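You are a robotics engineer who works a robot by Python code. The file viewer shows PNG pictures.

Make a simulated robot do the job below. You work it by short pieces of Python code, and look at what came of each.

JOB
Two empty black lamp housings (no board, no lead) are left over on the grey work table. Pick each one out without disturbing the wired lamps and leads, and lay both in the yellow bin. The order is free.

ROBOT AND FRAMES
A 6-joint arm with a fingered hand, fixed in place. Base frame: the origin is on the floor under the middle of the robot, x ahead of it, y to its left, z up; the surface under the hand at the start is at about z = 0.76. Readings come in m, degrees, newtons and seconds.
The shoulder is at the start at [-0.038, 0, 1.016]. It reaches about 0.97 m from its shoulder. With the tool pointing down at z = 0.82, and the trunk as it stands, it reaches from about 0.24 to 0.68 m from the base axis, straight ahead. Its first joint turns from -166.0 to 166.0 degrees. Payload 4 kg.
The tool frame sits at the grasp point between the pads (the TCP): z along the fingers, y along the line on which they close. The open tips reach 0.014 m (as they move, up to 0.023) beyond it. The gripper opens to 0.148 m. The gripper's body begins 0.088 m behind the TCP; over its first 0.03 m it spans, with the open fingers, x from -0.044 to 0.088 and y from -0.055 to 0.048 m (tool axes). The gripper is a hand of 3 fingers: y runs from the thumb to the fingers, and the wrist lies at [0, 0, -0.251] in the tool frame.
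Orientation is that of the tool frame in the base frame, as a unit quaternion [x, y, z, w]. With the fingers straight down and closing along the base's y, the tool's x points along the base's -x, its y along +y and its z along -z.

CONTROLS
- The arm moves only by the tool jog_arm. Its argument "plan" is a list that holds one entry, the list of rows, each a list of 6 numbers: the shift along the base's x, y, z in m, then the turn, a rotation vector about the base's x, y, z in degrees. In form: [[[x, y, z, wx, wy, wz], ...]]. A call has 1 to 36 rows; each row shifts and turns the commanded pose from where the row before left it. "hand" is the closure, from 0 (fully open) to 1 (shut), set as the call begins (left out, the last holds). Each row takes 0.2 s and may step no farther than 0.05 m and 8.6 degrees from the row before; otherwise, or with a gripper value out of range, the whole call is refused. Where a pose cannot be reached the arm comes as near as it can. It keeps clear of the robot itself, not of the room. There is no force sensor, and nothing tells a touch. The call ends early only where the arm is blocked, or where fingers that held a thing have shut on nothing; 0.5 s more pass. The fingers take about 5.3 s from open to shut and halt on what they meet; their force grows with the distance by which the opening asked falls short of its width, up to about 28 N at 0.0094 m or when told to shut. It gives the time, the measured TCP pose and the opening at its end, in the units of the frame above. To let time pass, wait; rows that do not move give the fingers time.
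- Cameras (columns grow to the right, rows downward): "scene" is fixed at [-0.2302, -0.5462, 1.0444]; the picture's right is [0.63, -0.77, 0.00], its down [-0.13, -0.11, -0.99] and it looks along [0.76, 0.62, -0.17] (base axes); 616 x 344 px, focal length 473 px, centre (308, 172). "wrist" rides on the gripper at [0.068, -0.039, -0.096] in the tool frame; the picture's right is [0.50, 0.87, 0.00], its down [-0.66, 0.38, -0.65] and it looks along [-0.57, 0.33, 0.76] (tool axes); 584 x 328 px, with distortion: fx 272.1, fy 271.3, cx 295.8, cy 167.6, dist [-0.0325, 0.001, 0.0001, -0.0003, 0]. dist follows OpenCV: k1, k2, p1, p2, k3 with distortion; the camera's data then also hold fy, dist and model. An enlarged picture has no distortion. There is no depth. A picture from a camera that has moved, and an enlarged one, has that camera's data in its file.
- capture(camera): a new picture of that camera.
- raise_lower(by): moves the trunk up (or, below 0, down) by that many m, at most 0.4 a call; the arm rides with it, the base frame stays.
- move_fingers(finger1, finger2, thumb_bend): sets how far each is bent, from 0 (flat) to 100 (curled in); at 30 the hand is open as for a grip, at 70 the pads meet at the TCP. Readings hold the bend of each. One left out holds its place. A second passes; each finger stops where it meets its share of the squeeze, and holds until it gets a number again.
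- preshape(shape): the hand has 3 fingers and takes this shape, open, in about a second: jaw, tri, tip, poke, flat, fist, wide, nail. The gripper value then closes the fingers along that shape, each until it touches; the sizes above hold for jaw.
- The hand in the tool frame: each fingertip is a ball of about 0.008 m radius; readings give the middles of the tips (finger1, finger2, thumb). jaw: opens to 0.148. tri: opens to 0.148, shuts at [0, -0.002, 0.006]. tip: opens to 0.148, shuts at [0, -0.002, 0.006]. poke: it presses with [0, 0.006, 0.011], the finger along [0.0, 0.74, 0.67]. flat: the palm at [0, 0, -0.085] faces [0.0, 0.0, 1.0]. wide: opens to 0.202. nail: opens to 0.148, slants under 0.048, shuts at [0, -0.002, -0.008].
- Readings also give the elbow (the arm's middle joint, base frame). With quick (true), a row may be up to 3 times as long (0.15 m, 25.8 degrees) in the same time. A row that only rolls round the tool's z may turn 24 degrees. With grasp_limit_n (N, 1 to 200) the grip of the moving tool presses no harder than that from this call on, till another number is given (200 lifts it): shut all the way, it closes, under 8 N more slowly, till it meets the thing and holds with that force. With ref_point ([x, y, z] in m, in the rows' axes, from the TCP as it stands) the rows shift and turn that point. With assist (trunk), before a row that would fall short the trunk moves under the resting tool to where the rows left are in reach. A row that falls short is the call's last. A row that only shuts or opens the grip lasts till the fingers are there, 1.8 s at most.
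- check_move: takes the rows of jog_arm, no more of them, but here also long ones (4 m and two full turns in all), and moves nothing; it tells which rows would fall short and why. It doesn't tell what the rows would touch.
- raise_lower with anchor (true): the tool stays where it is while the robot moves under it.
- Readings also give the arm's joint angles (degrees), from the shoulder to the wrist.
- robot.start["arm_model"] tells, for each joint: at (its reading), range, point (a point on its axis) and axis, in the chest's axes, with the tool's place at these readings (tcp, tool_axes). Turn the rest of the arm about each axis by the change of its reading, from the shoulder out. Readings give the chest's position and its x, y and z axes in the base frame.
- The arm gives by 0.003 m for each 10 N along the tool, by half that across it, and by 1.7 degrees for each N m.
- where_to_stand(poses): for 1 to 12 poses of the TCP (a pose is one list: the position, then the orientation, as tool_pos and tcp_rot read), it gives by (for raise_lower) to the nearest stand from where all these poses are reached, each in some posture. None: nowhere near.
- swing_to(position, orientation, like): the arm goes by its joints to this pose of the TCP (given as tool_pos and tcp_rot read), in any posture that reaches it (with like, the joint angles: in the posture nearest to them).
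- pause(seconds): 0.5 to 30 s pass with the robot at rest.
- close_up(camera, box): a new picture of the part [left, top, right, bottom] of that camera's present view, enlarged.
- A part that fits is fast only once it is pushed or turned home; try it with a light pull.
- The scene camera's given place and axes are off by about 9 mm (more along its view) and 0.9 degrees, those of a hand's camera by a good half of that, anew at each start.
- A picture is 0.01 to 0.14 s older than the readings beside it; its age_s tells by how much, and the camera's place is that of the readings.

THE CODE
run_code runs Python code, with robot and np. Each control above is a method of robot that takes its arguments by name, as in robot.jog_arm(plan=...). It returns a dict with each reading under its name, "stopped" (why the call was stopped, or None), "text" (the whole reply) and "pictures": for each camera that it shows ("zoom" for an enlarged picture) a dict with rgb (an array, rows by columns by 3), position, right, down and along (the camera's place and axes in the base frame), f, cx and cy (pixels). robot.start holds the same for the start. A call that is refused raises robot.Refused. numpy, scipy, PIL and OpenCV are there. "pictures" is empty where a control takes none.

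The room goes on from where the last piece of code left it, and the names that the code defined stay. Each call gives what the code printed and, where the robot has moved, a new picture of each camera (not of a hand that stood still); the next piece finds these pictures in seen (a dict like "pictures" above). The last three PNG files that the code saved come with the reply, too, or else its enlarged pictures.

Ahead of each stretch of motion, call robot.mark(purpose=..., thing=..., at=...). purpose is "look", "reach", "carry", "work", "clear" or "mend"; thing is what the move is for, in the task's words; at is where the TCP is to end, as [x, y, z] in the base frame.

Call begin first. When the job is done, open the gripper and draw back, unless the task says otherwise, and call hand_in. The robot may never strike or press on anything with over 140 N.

Request:
begin()

```text
The code runs in /workdir/runs/start0.
time: 0.0
tool_pos: [0.495, 0.1516, 1.0115]
tcp_rot: [0.0, 1.0, 0.0, -0.001]
finger_gap: 0.1478
shape: jaw
bend: [30.0, 30.0, 30.0]
fingertips: [[0.071, 0.0411, 0.0062], [-0.0709, 0.0417, 0.0062], [-0.0003, -0.0828, 0.0061]]
joint angles: [-17.6, 18.0, 0.0, 78.3, -3.5, 73.2, -71.6]
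elbow: [0.1685, 0.0448, 1.3251]
trunk travel left (down, up): [-0.165, 0.152]
chest position: [-0.0674, -0.0004, 1.0216]
chest axes: [[0.9816, -0.0002, -0.1907], [0.0002, 1.0, 0.0], [0.1907, 0.0, 0.9816]]
at 0 s; pictures: scene, wrist
```

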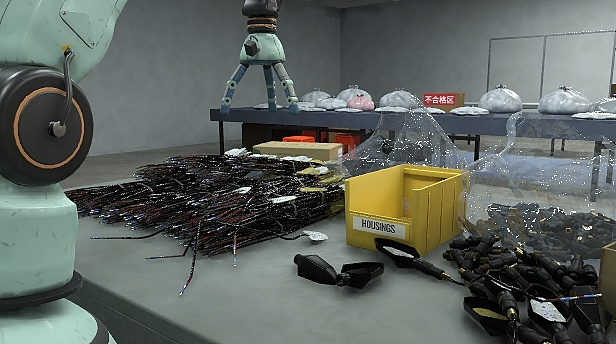

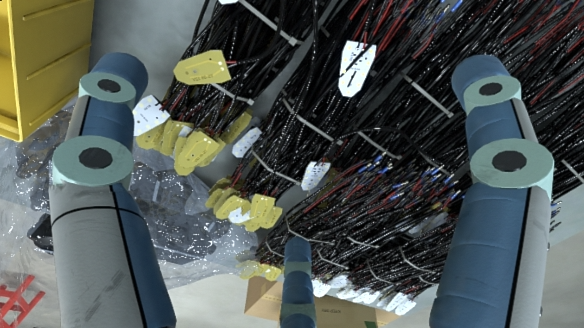

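```python
import numpy as np, cv2
from PIL import Image
print(robot.start.keys())
print(robot.start['arm_model'])
for k,v in robot.start['pictures'].items():
    print(k,{a:b for a,b in v.items() if a!='rgb'})
z1=robot.close_up(camera='scene',box=[280,225,420,305])
z2=robot.close_up(camera='scene',box=[330,150,616,344])
z3=robot.close_up(camera='scene',box=[440,250,616,344])
print(z1['text'])
```

```text
dict_keys(['stopped', 'text', 'time', 'tool_pos', 'tcp_rot', 'finger_gap', 'shape', 'bend', 'fingertips', 'joint angles', 'elbow', 'trunk travel left (down, up)', 'chest position', 'chest axes', 'pictures', 'arm_model'])
{'at': [-17.64, 18.04, 0.0, 78.32, -3.47, 73.17, -71.64], 'range': [[-164.0, 164.0], [-84.0, 118.0], [0.0, 0.0], [2.0, 147.0], [-164.0, 164.0], [-115.0, 115.0], [-172.0, 172.0]], 'point': [[0.03, 0.0, -0.1675], [0.03, 0.0, 0.0], [0.0632, 0.0105, 0.1068], [0.175, 0.0461, 0.3442], [0.2837, 0.0807, 0.3698], [0.5063, 0.1515, 0.3437], [0.5197, 0.1515, 0.275]], 'axis': [[0.0, 0.0, -1.0], [-0.3031, 0.953, 0.0], [0.0, 0.0, 0.0], [-0.3031, 0.953, 0.0], [0.9471, 0.3012, -0.1108], [-0.3089, 0.9492, -0.0602], [0.191, -0.0001, -0.9816]], 'slides': [False, False, False, False, False, False, False], 'tcp': [0.5542, 0.1514, 0.0976], 'tool_axes': [[-0.9816, 0.0003, -0.191], [0.0003, 1.0, 0.0], [0.191, -0.0001, -0.9816]]}
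scene {'position': array([-0.2302, -0.5462,  1.0444]), 'right': array([ 0.632 , -0.7749,  0.    ]), 'down': array([-0.1319, -0.1076, -0.9854]), 'along': array([ 0.7636,  0.6228, -0.1702]), 'f': 472.6, 'cx': 308.0, 'cy': 172.0, 'age_s': 0.104}
wrist {'position': array([0.4269, 0.1126, 1.108 ]), 'right': array([-5.009e-01,  8.655e-01,  2.000e-04]), 'down': array([0.6559, 0.3794, 0.6526]), 'along': array([ 0.5648,  0.3271, -0.7576]), 'f': 272.1, 'cx': 295.8, 'cy': 167.6, 'fy': 271.3, 'dist': array([-0.0325,  0.001 ,  0.0001, -0.0003,  0.    ]), 'model': 'radial', 'age_s': 0.078}
4.30 times; it has an f, cx and cy of its own
at 0 s; pictures: 002_zoom.png, 003_zoom.png, 004_zoom.png
```

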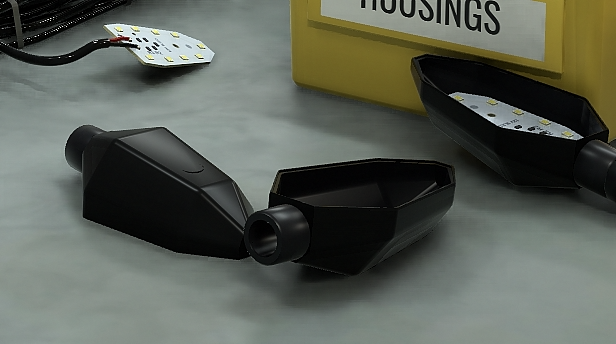

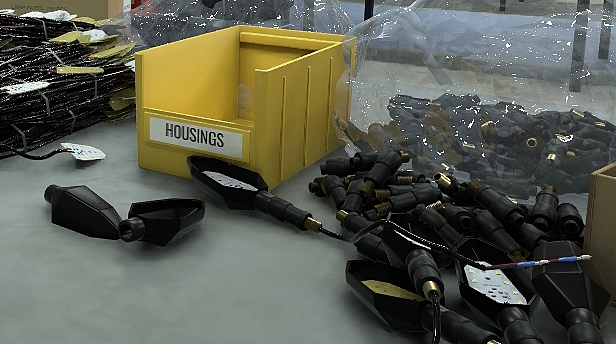

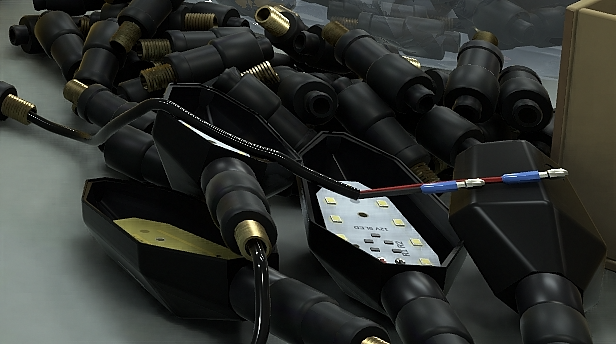

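```python
def ray(p,u,v):
    if 'dist' in p and p['dist'] is not None and np.any(p['dist']):
        K=np.array([[p['f'],0,p['cx']],[0,p.get('fy',p['f']),p['cy']],[0,0,1]])
        x,y=cv2.undistortPoints(np.array([[[u,v]]],float),K,np.array(p['dist'],float))[0,0]
    else:
        x=(u-p['cx'])/p['f']; y=(v-p['cy'])/p.get('fy',p['f'])
    d=np.array(p['along'])+x*np.array(p['right'])+y*np.array(p['down'])
    return np.array(p['position']),d/np.linalg.norm(d)
def hit(p,u,v,z=0.76):
    o,d=ray(p,u,v); return o+d*(z-o[2])/d[2]
def proj(p,X):
    X=np.atleast_2d(np.array(X,float))-np.array(p['position'])
    zz=X@np.array(p['along']); x=X@np.array(p['right'])/zz; y=X@np.array(p['down'])/zz
    if 'dist' in p and p['dist'] is not None:
        k1,k2,p1,p2,k3=p['dist']; r2=x*x+y*y; s=1+k1*r2+k2*r2**2+k3*r2**3
        x,y=x*s+2*p1*x*y+p2*(r2+2*x*x), y*s+p1*(r2+2*y*y)+2*p2*x*y
    return np.stack([p['f']*x+p['cx'],p.get('fy',p['f'])*y+p['cy']],1)
np.set_printoptions(precision=4,suppress=True)
Z1=z1['pictures']['zoom'];Z2=z2['pictures']['zoom'];Z3=z3['pictures']['zoom']
print({a:b for a,b in Z1.items() if a!='rgb'})
for n,(u,v,z) in dict(A_rim_backleft=(84,217,.76),A_rim_mid=(176,252,.76),A_tip=(245,259,.76),A_neck=(80,148,.775),A_top=(160,130,.79),
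    B_neck=(264,238,.775),B_bottom=(355,274,.76),B_tip=(450,168,.79),B_rimnear=(395,208,.79),B_rim_back=(275,180,.79),W_tip=(415,58,.79),W_bot=(520,187,.76),W_neck=(600,170,.775),
    bin_fl=(294,82,.76),board=(170,55,.765)).items():
    print(n,hit(Z1,u,v,z))
for n,(u,v,z) in dict(bin_fl=(139,167,.76),bin_fr=(268,190,.76),bin_br=(352,144,.76)).items():
    print(n,hit(Z2,u,v,z))
for z in (0.86,0.87,0.88,0.89):
    print(z,[hit(Z2,u,v,z) for u,v in [(136,52),(262,71),(356,38),(238,27)]])
z4=robot.close_up(camera='scene',box=[335,155,480,265])
z5=robot.close_up(camera='scene',box=[286,240,390,298])
z6=robot.close_up(camera='scene',box=[200,0,330,120])
```

```text
{'position': array([-0.2302, -0.5462,  1.0444]), 'right': array([ 0.632 , -0.7749,  0.    ]), 'down': array([-0.1319, -0.1076, -0.9854]), 'along': array([ 0.7636,  0.6228, -0.1702]), 'f': 2032.0, 'cx': 127.4, 'cy': -227.9, 'age_s': 0.104}
A_rim_backleft [ 0.3013 -0.0924  0.76  ]
A_rim_mid [ 0.2975 -0.1376  0.76  ]
A_tip [ 0.3078 -0.1597  0.76  ]
A_neck [ 0.3235 -0.0716  0.775 ]
A_top [ 0.3252 -0.1085  0.79  ]
B_neck [ 0.2974 -0.1749  0.775 ]
B_bottom [ 0.3212 -0.1959  0.76  ]
B_tip [ 0.3586 -0.2099  0.79  ]
B_rimnear [ 0.3155 -0.2144  0.79  ]
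B_rim_back [ 0.3111 -0.1695  0.79  ]
W_tip [ 0.4572 -0.136   0.79  ]
W_bot [ 0.4274 -0.2008  0.76  ]
W_neck [ 0.4261 -0.2335  0.775 ]
bin_fl [ 0.4756 -0.0645  0.76  ]
board [ 0.4592 -0.0085  0.765 ]
bin_fl [ 0.4753 -0.0652  0.76  ]
bin_fr [ 0.497  -0.2025  0.76  ]
bin_br [ 0.6993 -0.2087  0.76  ]
0.86 [array([0.5765, 0.0105, 0.86  ]), array([ 0.5714, -0.1549,  0.86  ]), array([ 0.8384, -0.1552,  0.86  ]), array([0.8239, 0.0077, 0.86  ])]
0.87 [array([ 0.5327, -0.0197,  0.87  ]), array([ 0.5279, -0.1761,  0.87  ]), array([ 0.7805, -0.1764,  0.87  ]), array([ 0.7667, -0.0223,  0.87  ])]
0.88 [array([ 0.489 , -0.0499,  0.88  ]), array([ 0.4845, -0.1973,  0.88  ]), array([ 0.7225, -0.1976,  0.88  ]), array([ 0.7096, -0.0523,  0.88  ])]
0.89 [array([ 0.4452, -0.08  ,  0.89  ]), array([ 0.441 , -0.2185,  0.89  ]), array([ 0.6646, -0.2188,  0.89  ]), array([ 0.6524, -0.0824,  0.89  ])]
at 0 s; pictures: 005_zoom.png, 006_zoom.png, 007_zoom.png
```

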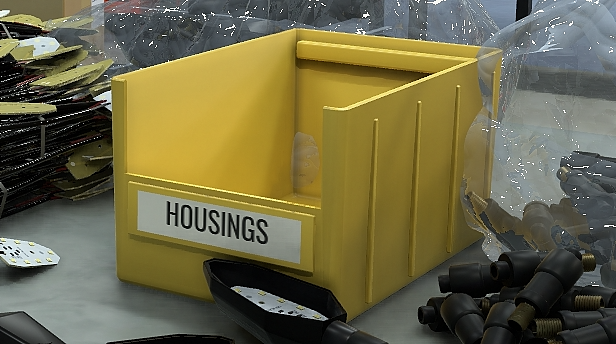

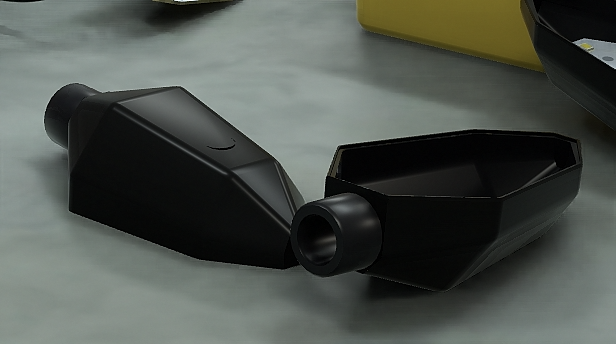

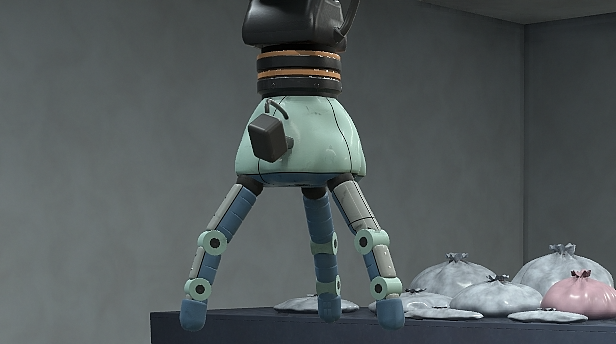

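```python
from scipy.spatial.transform import Rotation as Rot
Z4=z4['pictures']['zoom'];Z5=z5['pictures']['zoom'];Z6=z6['pictures']['zoom']
R0=Rot.from_quat([0,1,0,0])
def Ryaw(a): return Rot.from_euler('z',a,degrees=True)*R0
state=robot.start
def rows_line(p0,R_0,p1,R_1,n,ease=True):
    p0=np.array(p0,float);p1=np.array(p1,float)
    rv=(R_1*R_0.inv()).as_rotvec(degrees=True)
    t=np.linspace(0,1,n+1)
    s=(0.5*t+0.5*(3*t**2-2*t**3)) if ease else t
    return [list(map(float,np.r_[(p1-p0)*d,rv*d])) for d in np.diff(s)]
for uv in [(69,212),(137,237),(194,260),(283,268),(297,263)]: print('A',hit(Z5,*uv,0.76))
for z in (0.785,0.79):
  print([hit(Z5,*uv,z)[:2] for uv in [(326,180),(338,146),(475,130),(545,133),(580,141),(581,163),(501,198),(385,196)]])
tips=np.array(state['tool_pos'])+Rot.from_quat(state['tcp_rot']).apply(state['fingertips'])
print(proj(Z6,tips))
rows=rows_line(state['tool_pos'],Rot.from_quat(state['tcp_rot']),[0.315,-0.115,0.88],Ryaw(-30),12)
print(robot.check_move(plan=[rows])['text'])
print(robot.where_to_stand(poses=[[0.32,-0.115,0.775,*Ryaw(-30).as_quat()],[0.62,-0.13,0.785,*Ryaw(-30).as_quat()],[0.62,-0.13,0.93,*Ryaw(-30).as_quat()],[0.34,-0.19,0.775,*Ryaw(-15).as_quat()]])['text'])
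def save(rgb,name,scale=2,gamma=0.6):
    im=(255*(np.asarray(rgb)/255.)**gamma).astype(np.uint8)
    im=cv2.resize(im,None,fx=scale,fy=scale,interpolation=cv2.INTER_CUBIC)
    Image.fromarray(im).save(name)
save(Z5['rgb'],'z5.png')
```

```text
A [ 0.3001 -0.0929  0.76  ]
A [ 0.2985 -0.1172  0.76  ]
A [ 0.2962 -0.1375  0.76  ]
A [ 0.3064 -0.1578  0.76  ]
A [ 0.3111 -0.1587  0.76  ]
[array([ 0.3092, -0.1686]), array([ 0.33  , -0.1576]), array([ 0.3619, -0.1786]), array([ 0.3714, -0.1937]), array([ 0.3721, -0.2037]), array([ 0.3589, -0.2116]), array([ 0.3265, -0.2083]), array([ 0.3098, -0.1858])]
[array([ 0.2988, -0.1759]), array([ 0.3192, -0.1651]), array([ 0.3504, -0.1857]), array([ 0.3598, -0.2005]), array([ 0.3605, -0.2103]), array([ 0.3476, -0.2181]), array([ 0.3158, -0.2148]), array([ 0.2994, -0.1927])]
[[208.2254 314.497 ]
 [343.2096 309.2548]
 [405.3798 315.8963]]
every row is in reach
fingertips at the last pose, as now bent (base frame): [[0.274, -0.044, 0.874], [0.397, -0.115, 0.874], [0.274, -0.186, 0.874]]
by: 0.1
at 0 s; pictures: scene, wrist, z5.png
```

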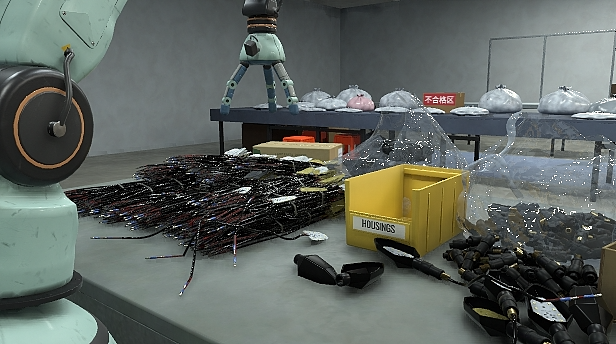

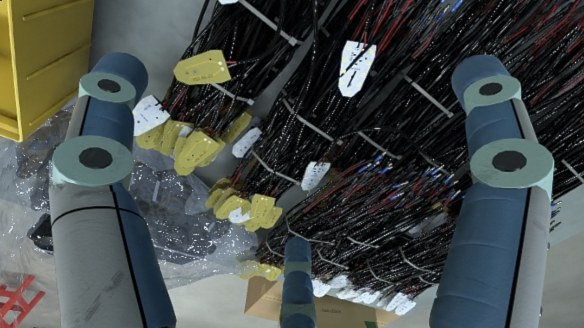

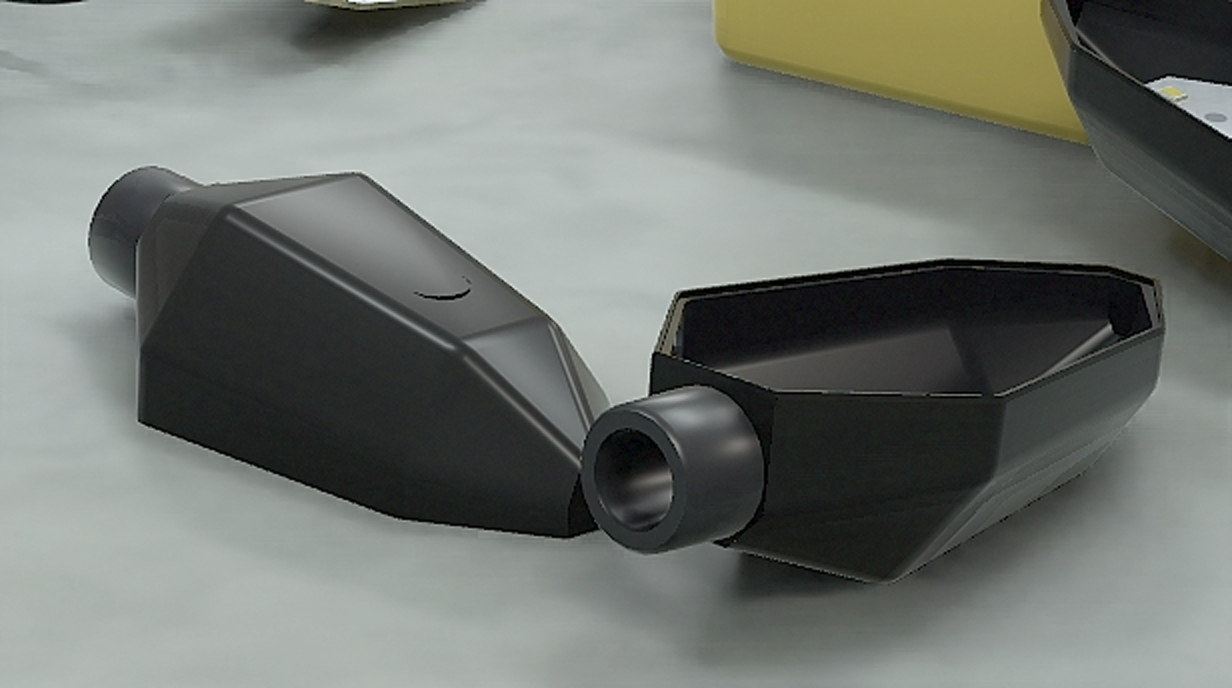

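```python
for p,a in [([0.32,-0.115,0.775],-30),([0.62,-0.13,0.785],-30),([0.62,-0.13,0.93],-30),([0.58,-0.13,0.90],-30),([0.62,-0.13,0.87],-30),([0.55,-0.13,0.93],-30),([0.34,-0.19,0.775],-15)]:
    print(p,a,robot.where_to_stand(poses=[[*p,*Ryaw(a).as_quat()]])['text'])
W0=robot.start['pictures']['wrist']
print(hit(W0,22,142,0.882),hit(W0,90,92,0.76),hit(W0,94,0,0.76),hit(W0,9,0,0.882))
```

```text
[0.32, -0.115, 0.775] -30 by: 0.0
[0.62, -0.13, 0.785] -30 by: 0.1
[0.62, -0.13, 0.93] -30 by: 0.1
[0.58, -0.13, 0.9] -30 by: 0.1
[0.62, -0.13, 0.87] -30 by: 0.1
[0.55, -0.13, 0.93] -30 by: 0.1
[0.34, -0.19, 0.775] -15 by: 0.0
[ 0.7081 -0.0555  0.882 ] [ 0.709  -0.0532  0.76  ] [ 0.584  -0.0584  0.76  ] [ 0.5595 -0.0556  0.882 ]
at 0 s; pictures: scene, wrist
```

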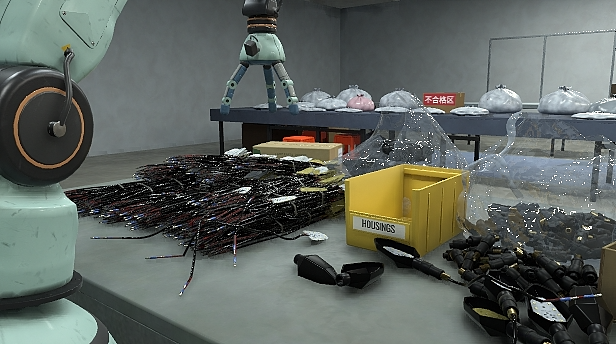

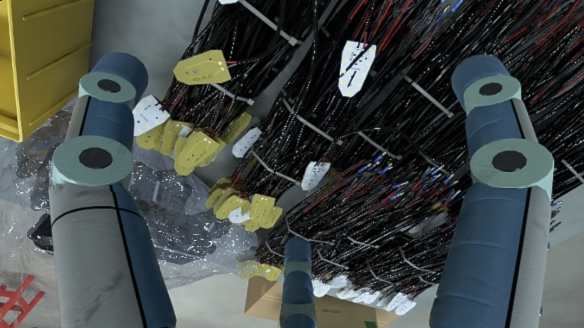

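```python
def chk(way):
    p=np.array(state['tool_pos']);R=Rot.from_quat(state['tcp_rot']);rows=[]
    for q,Q in way:
        rows.append(list(map(float,np.r_[np.array(q)-p,(Q*R.inv()).as_rotvec(degrees=True)])));p=np.array(q);R=Q
    return robot.check_move(plan=[rows])['text']
for a in (-30,-15,0,45):
  R=Ryaw(a)
  print(a,chk([([0.315,-0.115,0.88],R),([0.32,-0.115,0.775],R),([0.34,-0.115,0.88],R),([0.63,-0.13,0.88],R),([0.63,-0.13,0.785],R),([0.63,-0.13,0.93],R),([0.45,-0.13,0.97],R)]))
```

```text
-30 every row is in reach
fingertips at the last pose, as now bent (base frame): [[0.409, -0.059, 0.964], [0.532, -0.13, 0.964], [0.409, -0.201, 0.964]]
-15 every row is in reach
fingertips at the last pose, as now bent (base frame): [[0.392, -0.072, 0.964], [0.529, -0.109, 0.964], [0.429, -0.209, 0.964]]
0 every row is in reach
fingertips at the last pose, as now bent (base frame): [[0.379, -0.089, 0.964], [0.521, -0.089, 0.964], [0.45, -0.212, 0.964]]
45 every row is in reach
fingertips at the last pose, as now bent (base frame): [[0.371, -0.151, 0.964], [0.471, -0.051, 0.964], [0.508, -0.188, 0.964]]
at 0 s; pictures: scene, wrist
```

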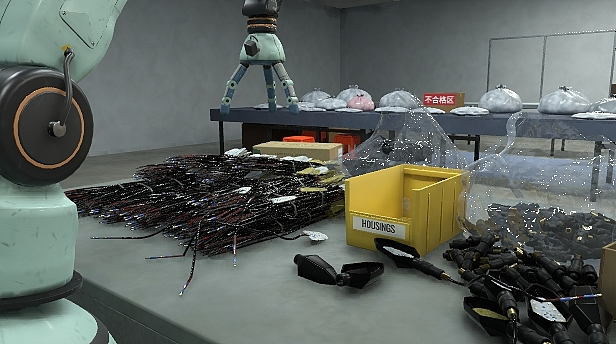

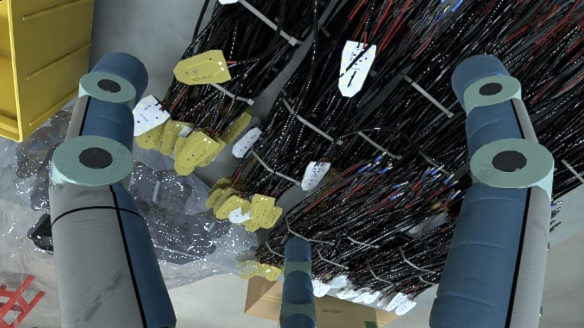

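```python
robot.mark(purpose='reach',thing='first empty black lamp housing',at=[0.318,-0.12,0.776])
rows=rows_line(state['tool_pos'],Rot.from_quat(state['tcp_rot']),[0.318,-0.12,0.855],Ryaw(-42),12)
state=robot.jog_arm(plan=[rows],hand=0.36)
print(state['text'])
```

```text
time: 2.9
tool_pos: [0.3209, -0.1212, 0.8545]
tcp_rot: [0.359, 0.933, 0.003, 0.001]
finger_gap: 0.0949
shape: jaw
bend: [45.0, 45.0, 45.0]
fingertips: [[0.0479, 0.0273, 0.0062], [-0.0482, 0.0272, 0.0057], [-0.0002, -0.056, 0.0064]]
joint angles: [20.0, 6.3, 0.0, 127.4, 6.9, 35.9, -73.1]
elbow: [0.1059, -0.0267, 1.3646]
joints allow a turn about the tool's z of: [240.0, -100.0]
trunk travel left (down, up): [-0.165, 0.152]
chest position: [-0.0674, -0.0003, 1.0216]
chest axes: [[0.9816, 0.0, -0.1908], [0.0, 1.0, -0.0001], [0.1908, 0.0001, 0.9816]]
at 3 s; pictures: scene, wrist
```

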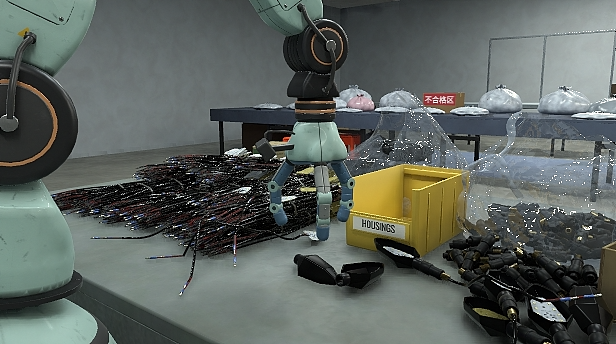

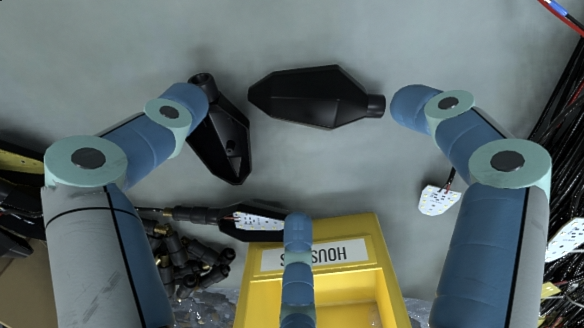

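```python
W1=seen['wrist'];S1=seen['scene']
Z7=robot.close_up(camera='wrist',box=[170,50,410,195])['pictures']['zoom']
Z8=robot.close_up(camera='scene',box=[240,120,400,300])['pictures']['zoom']
save(Z7['rgb'],'z7.png');save(Z8['rgb'],'z8.png')
print(Z7['rgb'].shape,Z8['rgb'].shape)
print({a:b for a,b in Z7.items() if a!='rgb'})
st1=state
tips=np.array(state['tool_pos'])+Rot.from_quat(state['tcp_rot']).apply(state['fingertips'])
print(proj(Z8,tips)*2)
```

```text
(327, 584, 3) (344, 616, 3)
{'position': array([ 0.2428, -0.1043,  0.951 ]), 'right': array([0.2104, 0.9776, 0.0047]), 'down': array([ 0.7366, -0.1617,  0.6567]), 'along': array([ 0.6428, -0.1348, -0.7541]), 'f': 605.0, 'cx': 305.0, 'cy': 265.7, 'age_s': 0.098}
[[490.6381 373.1404]
 [720.1693 362.8463]
 [645.3023 429.223 ]]
at 3 s; pictures: z7.png, z8.png
```

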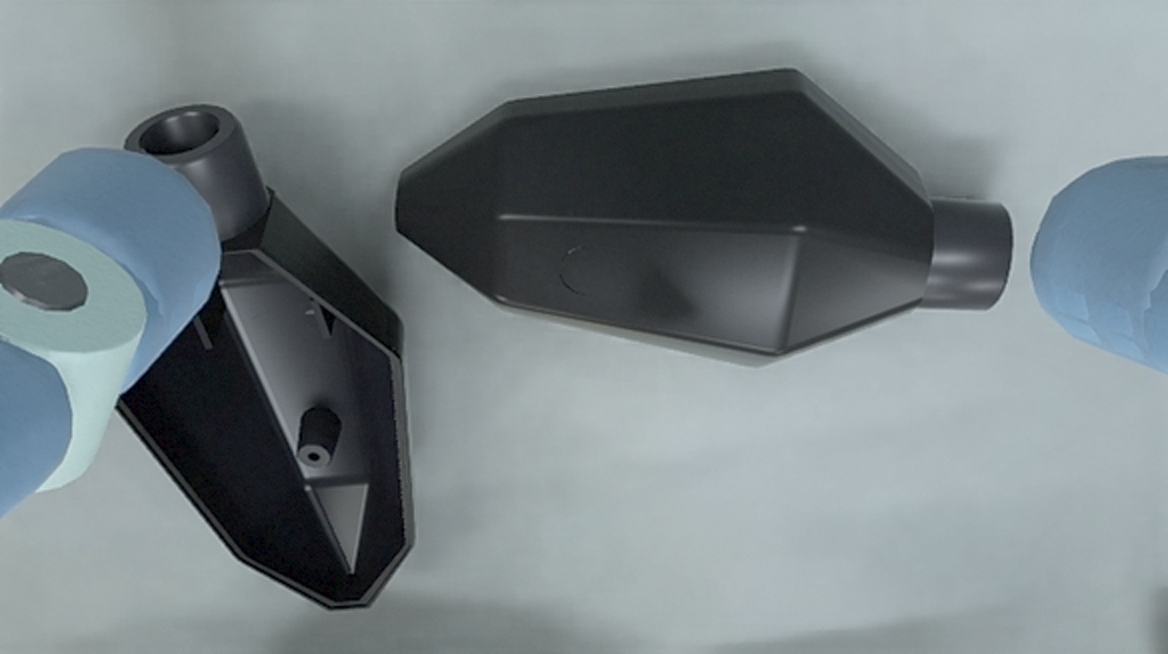

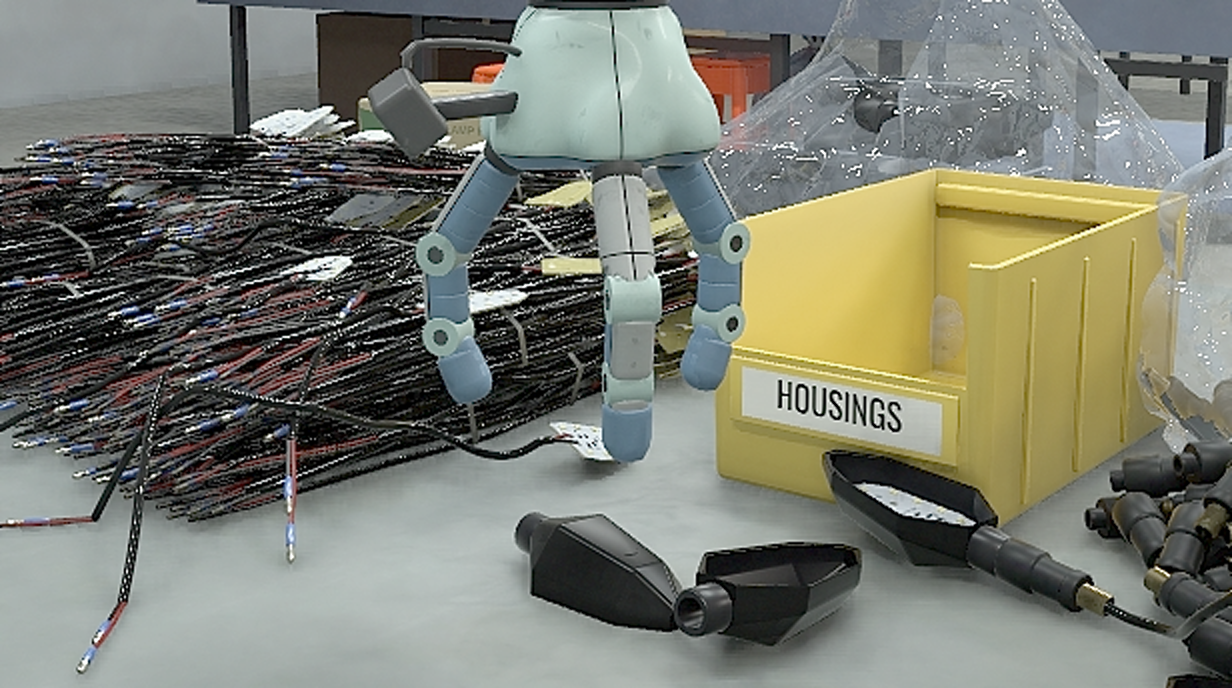

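```python
from scipy.optimize import least_squares
pairs=dict(A1=((138,422),(796,69)),A2=((397,518),(508,101)),A3=((568,538),(402,172)),At1=((228,210),(800,229)),At2=((359,174),(782,352)),At3=((462,347),(499,217)),At4=((552,321),(499,298)),
B0=((653,353),(258,249)),B1=((677,291),(401,356)),B2=((950,259),(412,544)),B3=((1108,266),(369,606)),B4=((1160,281),(329,609)),B5=((1165,328),(238,561)))
def adj(p,e):
    q=dict(p);M=np.stack([p['right'],p['down'],p['along']],1)
    q['position']=np.array(p['position'])+M@e[:3]
    M2=M@Rot.from_rotvec(e[3:]).as_matrix()
    q['right'],q['down'],q['along']=M2.T
    return q
def tri(obs):
    A=np.zeros((3,3));b=np.zeros(3)
    for p,u,v in obs:
        o,d=ray(p,u,v);P=np.eye(3)-np.outer(d,d);A+=P;b+=P@o
    return np.linalg.solve(A,b)
def tipsof(s): return np.array(s['tool_pos'])+Rot.from_quat(s['tcp_rot']).apply(s['fingertips'])
print(proj(W0,tipsof(robot.start)),proj(W1,tipsof(st1)),proj(Z7,tipsof(st1))*2)
def res(x,show=False):
    es,ew=x[:6],x[6:12];r=[es[:3]/0.006,es[3:]/np.radians(0.55),ew[:3]/0.003,ew[3:]/np.radians(0.3)]
    s5=adj(Z5,es);w7=adj(Z7,ew)
    for n,(a,b) in pairs.items():
        a=np.array(a)/2;b=np.array(b)/2
        X=tri([(s5,*a),(w7,*b)])
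        r+= [(proj(s5,X)[0]-a)/1.5,(proj(w7,X)[0]-b)/1.5]
        if n in('A1','A2','A3'): r.append([(X[2]-x[12])/0.0005])
        if show: print(n,X,r[-2],r[-1])
    r.append([(x[12]-0.76)/0.003])
    r.append((proj(adj(Z8,es),tipsof(st1))-np.array([(471,381),(704,369),(626,438)])/2).ravel()/1.5)
    r.append((proj(adj(Z6,es),tipsof(robot.start))-np.array([(193,318),(329,310),(391,316)])).ravel()/2)
    if show: print(r[-2],r[-1])
    return np.concatenate(r)
sol=least_squares(res,np.r_[np.zeros(12),0.76],x_scale=0.01)
print(sol.x);res(sol.x,True)
es,ew=sol.x[:6],sol.x[6:12]
for n,(a,b) in pairs.items(): print(n,hit(Z7,b[0]/2,b[1]/2,0.76 if n in('A1','A2','A3') else 0.787))
```

```text
[[480.24    67.6698]
 [296.0991 248.4978]
 [107.1234  66.7388]] [[409.4625  99.5978]
 [294.1104 224.796 ]
 [177.2488  99.4996]] [[1119.6539  225.6078]
 [ 602.4923  786.8473]
 [  78.6198  225.1693]]
[ 0.0043 -0.0027  0.0071 -0.0009  0.0051  0.0062  0.0009  0.     -0.0037
 -0.0005  0.0008 -0.0017  0.7577]
A1 [ 0.3175 -0.0877  0.7574] [ 0.179 -0.302] [np.float64(-0.6647624252718032)]
A2 [ 0.3128 -0.1346  0.7578] [-0.0137 -0.0012] [np.float64(0.15989932715299027)]
A3 [ 0.3208 -0.1555  0.7579] [-0.0714  0.1266] [np.float64(0.3785511705505229)]
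At1 [ 0.3316 -0.0918  0.7839] [ 0.3394 -0.149 ] [ 0.1468 -0.2704]
At2 [ 0.3531 -0.0972  0.784 ] [ 0.0851 -0.0646] [ 0.0141 -0.0586]
At3 [ 0.3227 -0.1375  0.7784] [ 0.0412 -0.0388] [-0.0059 -0.0198]
At4 [ 0.3367 -0.1414  0.7785] [-0.2338  0.122 ] [-0.1122  0.2101]
B0 [ 0.3153 -0.1723  0.7884] [ 0.2081 -0.1594] [ 0.0607 -0.1751]
B1 [ 0.34   -0.1585  0.7855] [-0.5019  0.3369] [-0.2075  0.4546]
B2 [ 0.3843 -0.1719  0.7798] [-0.2204  0.1825] [-0.0934  0.2025]
B3 [ 0.4004 -0.1866  0.7775] [-0.0411  0.0117] [-0.0325  0.0392]
B4 [ 0.3995 -0.1949  0.7776] [-0.1798  0.1671] [-0.0755  0.1667]
B5 [ 0.3812 -0.2062  0.7796] [ 0.2413 -0.2933] [ 0.0645 -0.2192]
[ 0.0835 -0.1538 -0.3072 -0.1858  0.2258 -0.2964] [-0.3345 -0.4692  0.0748  0.387   0.0165  0.7186]
A1 [ 0.3177 -0.0896  0.76  ]
A2 [ 0.313  -0.1352  0.76  ]
A3 [ 0.3208 -0.1555  0.76  ]
At1 [ 0.3307 -0.0937  0.787 ]
At2 [ 0.3514 -0.0989  0.787 ]
At3 [ 0.3194 -0.1366  0.787 ]
At4 [ 0.3324 -0.1403  0.787 ]
B0 [ 0.3167 -0.1731  0.787 ]
B1 [ 0.3392 -0.1584  0.787 ]
B2 [ 0.3779 -0.1693  0.787 ]
B3 [ 0.3911 -0.1822  0.787 ]
B4 [ 0.3903 -0.1899  0.787 ]
B5 [ 0.375  -0.2017  0.787 ]
at 3 s; pictures: none, as the robot has not moved
```

```python
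half=[(-0.013,0.009),(0,0.009),(0,0.0105),(0.019,0.0258),(0.066,0.0175),(0.0835,0.0042)]
poly=np.array(half+[(s,-t) for s,t in half[::-1]])
def near(P):
    best=None
    for a,b in zip(poly,np.roll(poly,-1,0)):
        u=np.clip((P-a)@(b-a)/((b-a)@(b-a)),0,1);q=a+u*(b-a);d=np.linalg.norm(P-q)
        if best is None or d<best[0]: best=(d,q)
    sgn=-1 if cv2.pointPolygonTest((poly*1000).astype(np.float32),tuple(map(float,P*1000)),False)>0 else 1
    return sgn*best[0],best[1]
for th in (70,75,80,85,90,95,100,105,110):
    D=[np.array([np.cos(np.radians(th+k)),np.sin(np.radians(th+k))]) for k in (0,120,240)]
    s=least_squares(lambda x:[1000*(near(x[:2]+x[2]*d)[0]-0.008) for d in D],[0.038,-0.006,0.04],x_scale=0.01).x
    out=[]
    for d in D:
        P=s[:2]+s[2]*d;dd,q=near(P);n=(P-q)/dd
        out.append((q,round(float(np.degrees(np.arcsin(d[0]*n[1]-d[1]*n[0]))))))
    print(th,s,out)
```

```text
70 [ 0.0152 -0.0022  0.0368] [(array([0.0264, 0.0245]), 10), (array([-0.013 , -0.0086]), -10), (array([ 0.0375, -0.0225]), -30)]
75 [ 0.0162 -0.0034  0.0373] [(array([0.0244, 0.0248]), 5), (array([-0.013, -0.009]), 15), (array([ 0.0412, -0.0219]), -35)]
80 [ 0.0237 -0.0044  0.0369] [(array([0.0287, 0.0241]), 0), (array([-0.0109, -0.009 ]), 70), (array([ 0.0506, -0.0202]), -40)]
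85 [ 0.0329 -0.0053  0.0364] [(array([0.0347, 0.023 ]), -5), (array([ 0.0049, -0.0145]), 26), (array([ 0.0613, -0.0183]), -45)]
90 [ 0.0371 -0.0063  0.037 ] [(array([0.0357, 0.0228]), -10), (array([ 0.0101, -0.0186]), 21), (array([ 0.066 , -0.0175]), -36)]
95 [ 0.0393 -0.0063  0.0374] [(array([0.0346, 0.023 ]), -15), (array([ 0.0137, -0.0215]), 16), (array([ 0.0683, -0.0157]), -28)]
100 [ 0.0413 -0.0062  0.038 ] [(array([0.0333, 0.0233]), -20), (array([ 0.0173, -0.0244]), 11), (array([ 0.0721, -0.0128]), -33)]
105 [ 0.0438 -0.006   0.0387] [(array([0.0324, 0.0234]), -25), (array([ 0.019 , -0.0258]), 26), (array([ 0.0763, -0.0097]), -38)]
110 [ 0.0524 -0.0041  0.0366] [(array([0.0385, 0.0224]), -30), (array([ 0.0275, -0.0243]), 50), (array([ 0.0835, -0.0042]), -42)]
at 3 s; pictures: none, as the robot has not moved
```

```python
from scipy.interpolate import PchipInterpolator
def path_rows(way,n,p0=None,R_0=None):
    # way: list of (pos, yaw); smooth path from the measured pose
    p0=np.array(state['tool_pos']) if p0 is None else np.array(p0)
    R_0=Rot.from_quat(state['tcp_rot']) if R_0 is None else R_0
    P=[np.r_[p0,(R_0*R0.inv()).as_rotvec(degrees=True)]]+[np.r_[p,0,0,a] for p,a in way]
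    P=np.array(P);d=np.r_[0,np.cumsum(np.linalg.norm(np.diff(P[:,:3],axis=0),axis=1)+0.002*np.abs(np.diff(P[:,5])))]
    f=PchipInterpolator(d/d[-1],P);t=np.linspace(0,1,n+1);Q=f(0.5*t+0.5*(3*t**2-2*t**3))
    rows=[]
    for a,b in zip(Q[:-1],Q[1:]):
        rv=(Rot.from_rotvec(b[3:],degrees=True)*Rot.from_rotvec(a[3:],degrees=True).inv()).as_rotvec(degrees=True)
        rows.append(list(map(float,np.r_[b[:3]-a[:3],rv])))
    return rows
robot.mark(purpose='reach',thing='first empty black lamp housing',at=[0.331,-0.1125,0.774])
state=robot.jog_arm(plan=[path_rows([([0.3308,-0.1125,0.785],-41)],6)],hand=0.45)
print(state['text'])
st2=state
Z9=robot.close_up(camera='wrist',box=[140,70,460,250])['pictures']['zoom']
Z10=robot.close_up(camera='scene',box=[270,230,400,303])['pictures']['zoom']
save(Z9['rgb'],'z9.png');save(Z10['rgb'],'z10.png')
print(proj(adj(Z10,es),tipsof(state))*2)
```

```text
time: 4.6
tool_pos: [0.3282, -0.1118, 0.7852]
tcp_rot: [0.35, 0.937, -0.005, 0.001]
finger_gap: 0.0809
shape: jaw
bend: [48.0, 48.0, 48.0]
fingertips: [[0.0429, 0.024, 0.0058], [-0.0427, 0.0244, 0.0057], [-0.0001, -0.0489, 0.0054]]
joint angles: [17.1, 16.3, 0.0, 128.2, 6.3, 25.0, -71.5]
elbow: [0.1614, -0.0384, 1.3346]
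joints allow a turn about the tool's z of: [240.0, -100.0]
trunk travel left (down, up): [-0.165, 0.152]
chest position: [-0.0675, -0.0004, 1.0216]
chest axes: [[0.9817, 0.0, -0.1907], [0.0, 1.0, 0.0], [0.1907, 0.0, 0.9817]]
[[140.693  287.6124]
 [634.3994 249.9987]
 [477.8708 425.8286]]
at 5 s; pictures: scene, wrist, z9.png, z10.png
```

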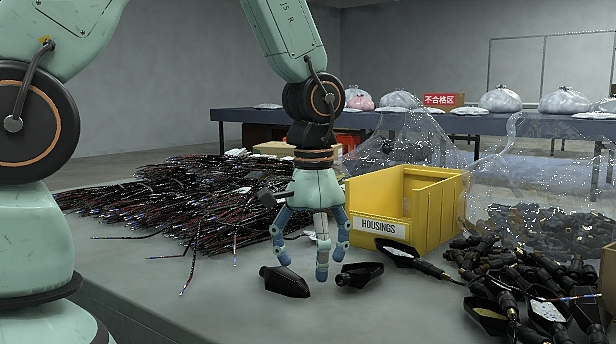

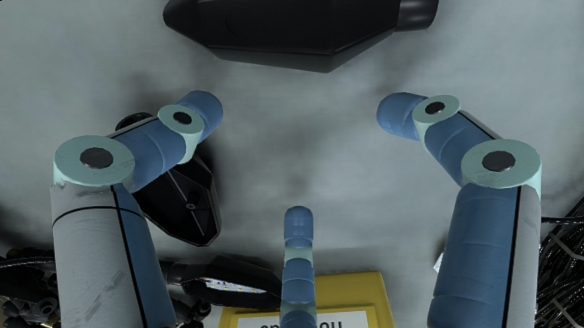

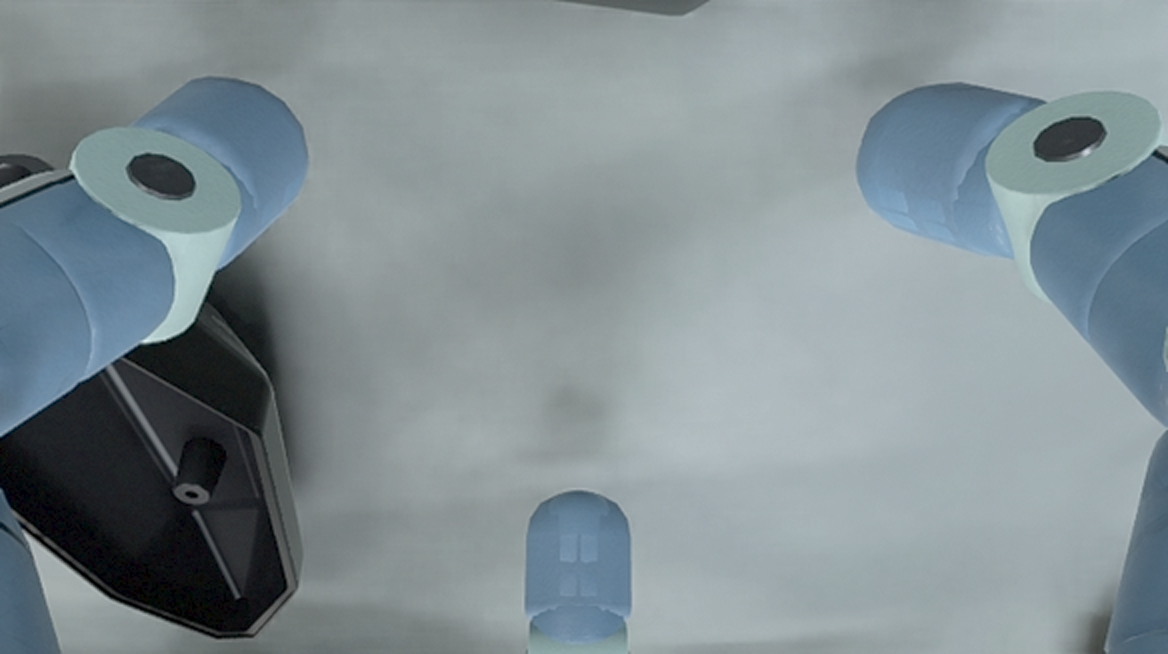

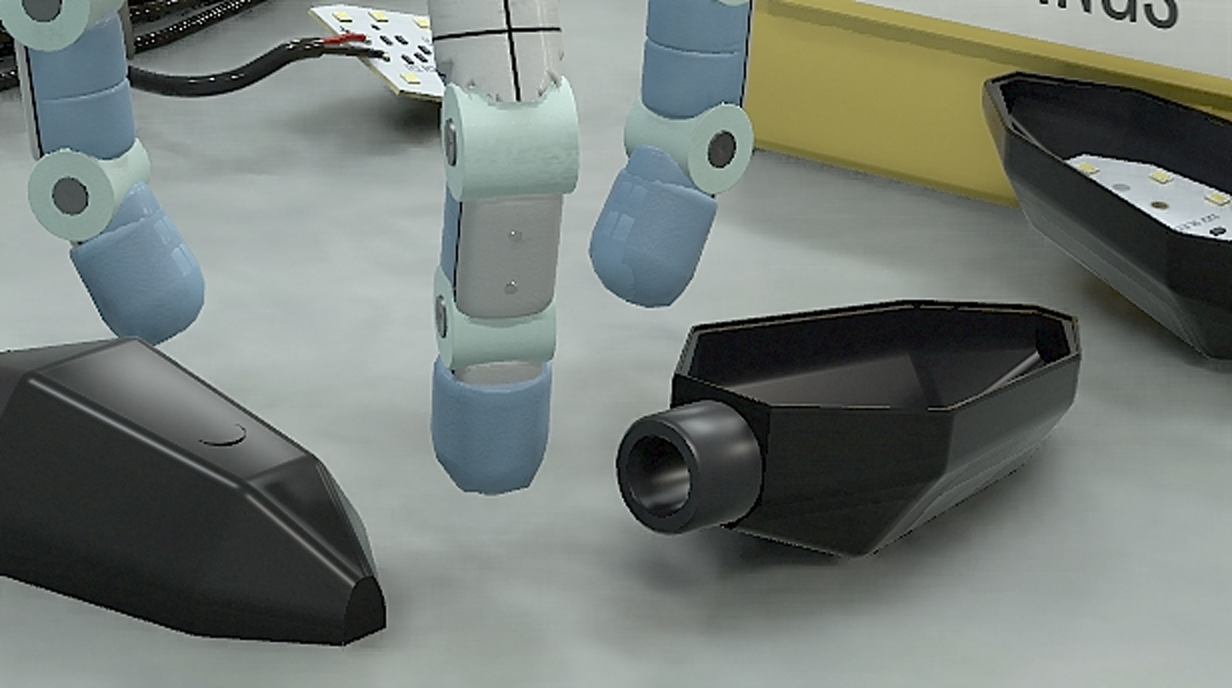

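```python
W2=seen['wrist']
Z11=robot.close_up(camera='wrist',box=[150,0,450,168])['pictures']['zoom']
Z12=robot.close_up(camera='scene',box=[240,245,344,303])['pictures']['zoom']
Z13=robot.close_up(camera='scene',box=[130,190,400,341])['pictures']['zoom']
save(Z11['rgb'],'z11.png');save(Z12['rgb'],'z12.png');save(Z13['rgb'],'z13.png')
```

```text
at 5 s; pictures: z11.png, z12.png, z13.png
```

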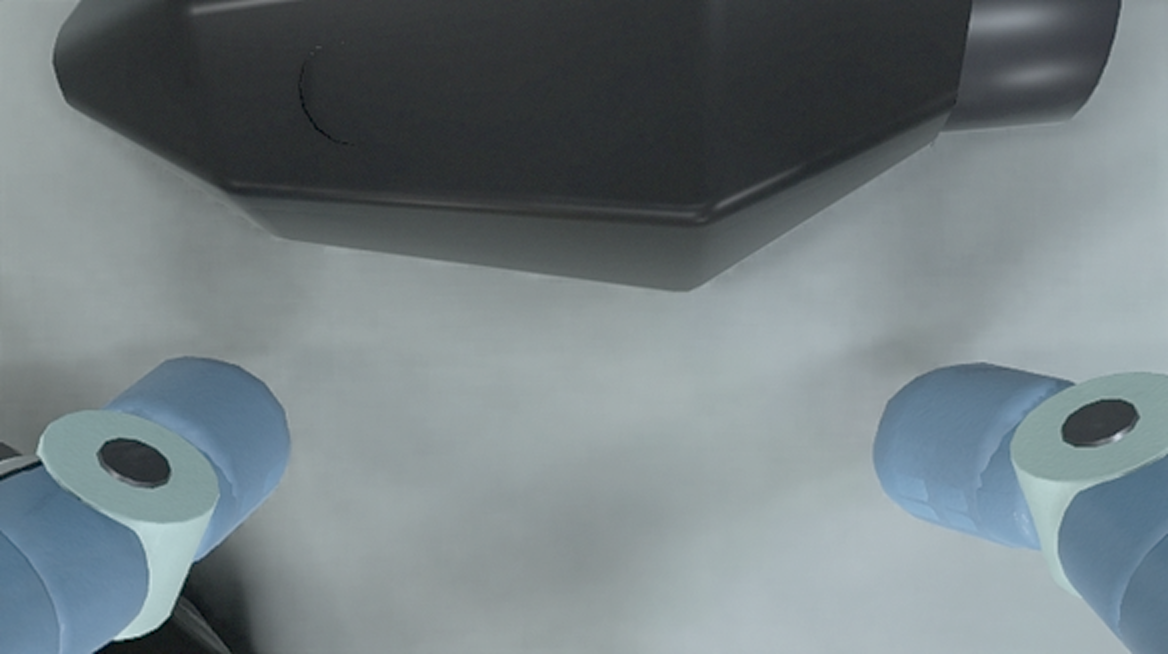

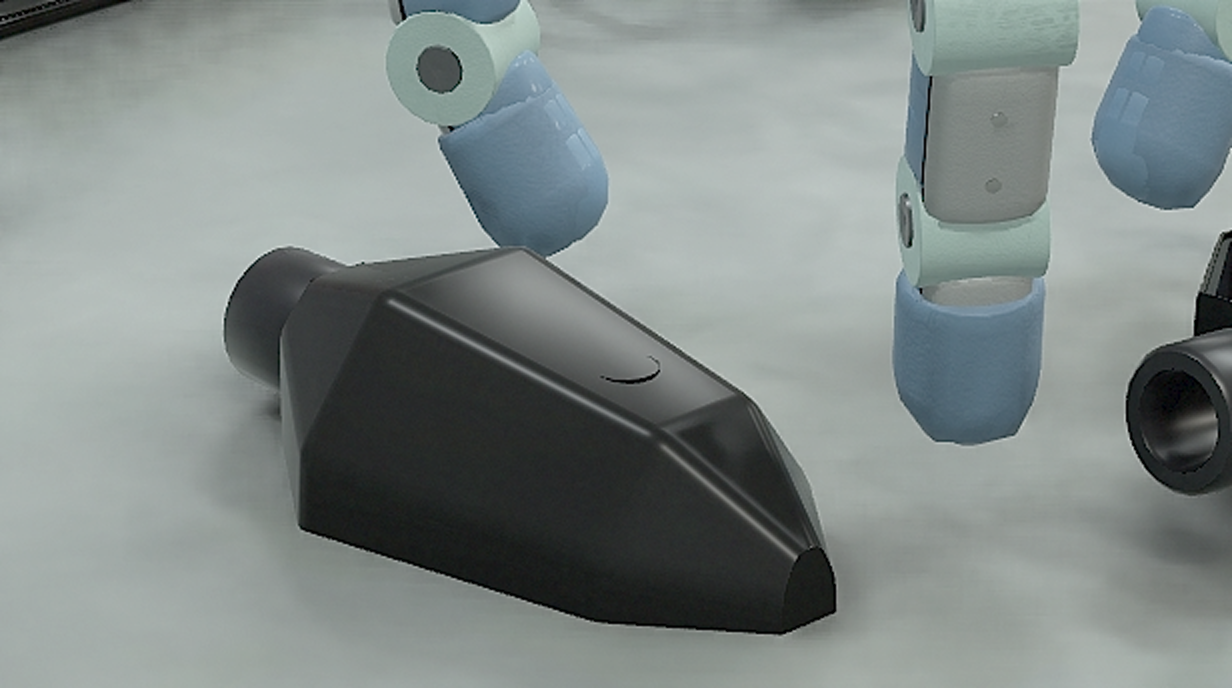

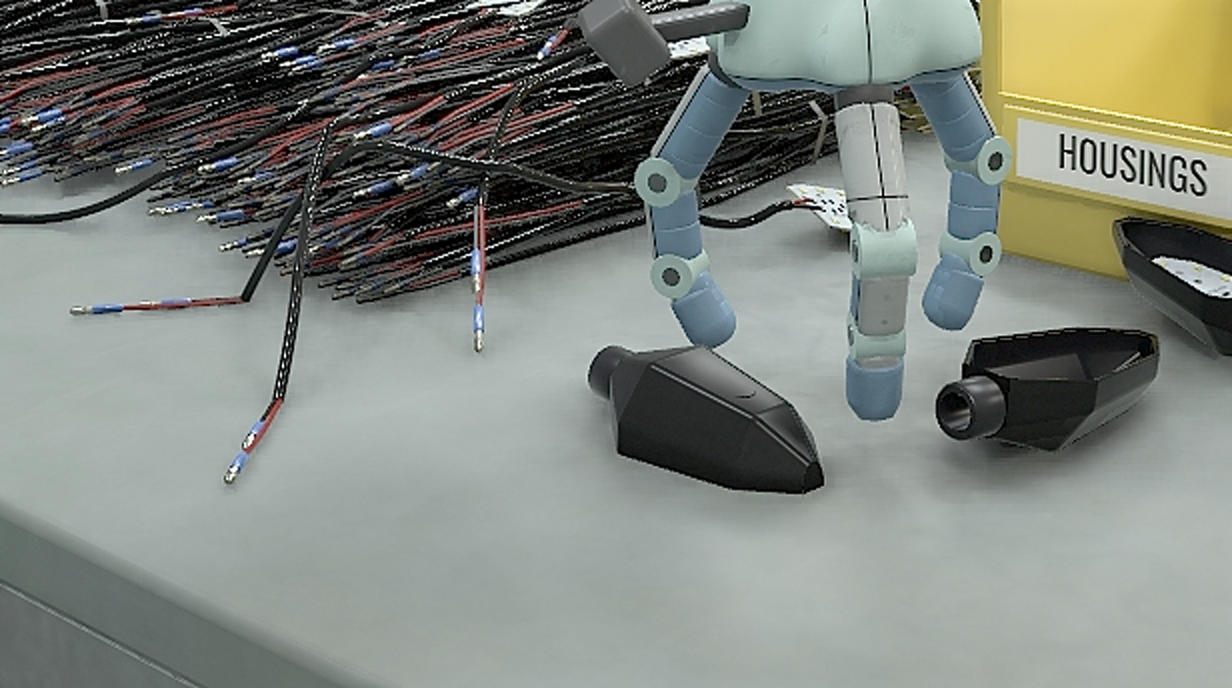

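```python
OBS={n:[('s',Z5,*a),('w',Z7,*b)] for n,(a,b) in pairs.items()}
OBS['B2'].append(('w',Z9,296,586));OBS['B3'].append(('w',Z9,254,637));OBS['B4'].append(('w',Z9,213,637));OBS['B5'].append(('w',Z9,104,596));OBS['B1'].append(('w',Z9,260,432))
OBS['Bpost']=[('w',Z7,315,456),('w',Z9,192,495)]
OBS['Nt2']=[('s',Z12,520,249),('w',Z11,704,217)]
OBS['Nt3']=[('s',Z12,659,433),('w',Z11,188,12)]
OBS['Nt4']=[('s',Z12,746,394),('w',Z11,224,188)]
TIPOBS=[(Z8,st1,np.array([(471,381),(704,369),(626,438)])/2),(Z6,robot.start,np.array([(193,318),(329,310),(391,316)])),(Z10,st2,np.array([(148,290),(645,252),(490,433)])/2)]
def res(x,show=False):
    e=dict(s=x[:6],w=x[6:12]);r=[x[:3]/0.006,x[3:6]/np.radians(0.55),x[6:9]/0.003,x[9:12]/np.radians(0.3)]
    for n,ob in OBS.items():
        o=[(adj(p,e[c]),u/2,v/2) for c,p,u,v in ob]
        X=tri(o);rr=np.concatenate([(proj(p,X)[0]-[u,v])/1.5 for p,u,v in o]);r.append(rr)
        if n in('A1','A2','A3'): r.append([(X[2]-x[12])/0.0005])
        if show: print(n,X,rr.round(1))
    r.append([(x[12]-0.76)/0.003])
    for p,s,uv in TIPOBS:
        r.append((proj(adj(p,e['s']),tipsof(s))-uv).ravel()/2)
        if show: print(r[-1])
    return np.concatenate(r)
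sol=least_squares(res,np.r_[np.zeros(12),0.76],x_scale=0.01)
print(sol.x);res(sol.x,True)
es,ew,zt=sol.x[:6],sol.x[6:12],sol.x[12]
for uv in [(301,528),(597,622),(781,634),(836,609)]: print('near',hit(adj(Z12,es),uv[0]/2,uv[1]/2,zt))
for uv in [(689,291),(278,237),(934,143)]: print('far',hit(adj(Z11,ew),uv[0]/2,uv[1]/2,zt))
for uv in [(478,349),(229,483),(280,400)]: print('lead',hit(adj(Z13,es),uv[0]/2,uv[1]/2,zt+0.002))
```

```text
[ 0.0037 -0.003   0.0103 -0.0013  0.0048  0.0097  0.0016 -0.0003 -0.0044
  0.0073 -0.0091 -0.0085  0.7598]
A1 [ 0.3139 -0.0891  0.7597] [ 0.5 -0.1  0.2 -0.4]
A2 [ 0.3094 -0.1354  0.7599] [ 0.2 -0.1  0.  -0.1]
A3 [ 0.3174 -0.1561  0.7599] [ 0.1 -0.  -0.  -0. ]
At1 [ 0.3282 -0.093   0.7857] [ 0.2 -0.1  0.1 -0.1]
At2 [ 0.3493 -0.0983  0.7857] [-0.2  0.1 -0.1  0.2]
At3 [ 0.3195 -0.1381  0.7801] [ 0.1 -0.1  0.  -0. ]
At4 [ 0.3333 -0.142   0.7801] [-0.3  0.1 -0.1  0.2]
B0 [ 0.3124 -0.1726  0.7899] [ 0.4 -0.3  0.1 -0.4]
B1 [ 0.3366 -0.159   0.7871] [-0.5  0.4 -0.5  0.2  0.4  0.2]
B2 [ 0.3803 -0.1723  0.7811] [-0.5  0.8 -0.3 -0.2  0.2  0.8]
B3 [ 0.3959 -0.1871  0.7793] [-0.1 -0.2 -0.8 -0.   0.8 -0.1]
B4 [ 0.3951 -0.1953  0.7792] [-0.2  0.2 -0.8 -0.1  0.7  0.2]
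B5 [ 0.3766 -0.2068  0.7815] [ 0.3 -0.6 -1.5 -0.9  1.7  0.4]
Bpost [ 0.3625 -0.1868  0.7724] [-0.4 -0.2  0.4  0.2]
Nt2 [ 0.281  -0.0902  0.7858] [ 0.3 -0.1  0.3 -0.5]
Nt3 [ 0.2573 -0.1328  0.78  ] [-0.5  0.2 -0.3  0.7]
Nt4 [ 0.2713 -0.135   0.7809] [ 0.2 -0.1  0.2 -0.4]
[ 0.633   0.1666  0.5674 -0.082   1.0066  0.0317]
[-0.408  -0.3989  0.1861  0.2108  0.2793  0.4308]
[-0.0697  0.4471 -0.4397  0.0477 -0.7067 -0.7691]
near [ 0.2446 -0.0858  0.7598]
near [ 0.2467 -0.1321  0.7598]
near [ 0.2575 -0.1513  0.7598]
near [ 0.2668 -0.1522  0.7598]
far [ 0.298  -0.0919  0.7598]
far [ 0.2825 -0.1392  0.7598]
far [ 0.2865 -0.0632  0.7598]
lead [0.2759 0.0136 0.7618]
lead [ 0.1521 -0.0092  0.7618]
lead [0.2029 0.0319 0.7618]
at 5 s; pictures: none, as the robot has not moved
```

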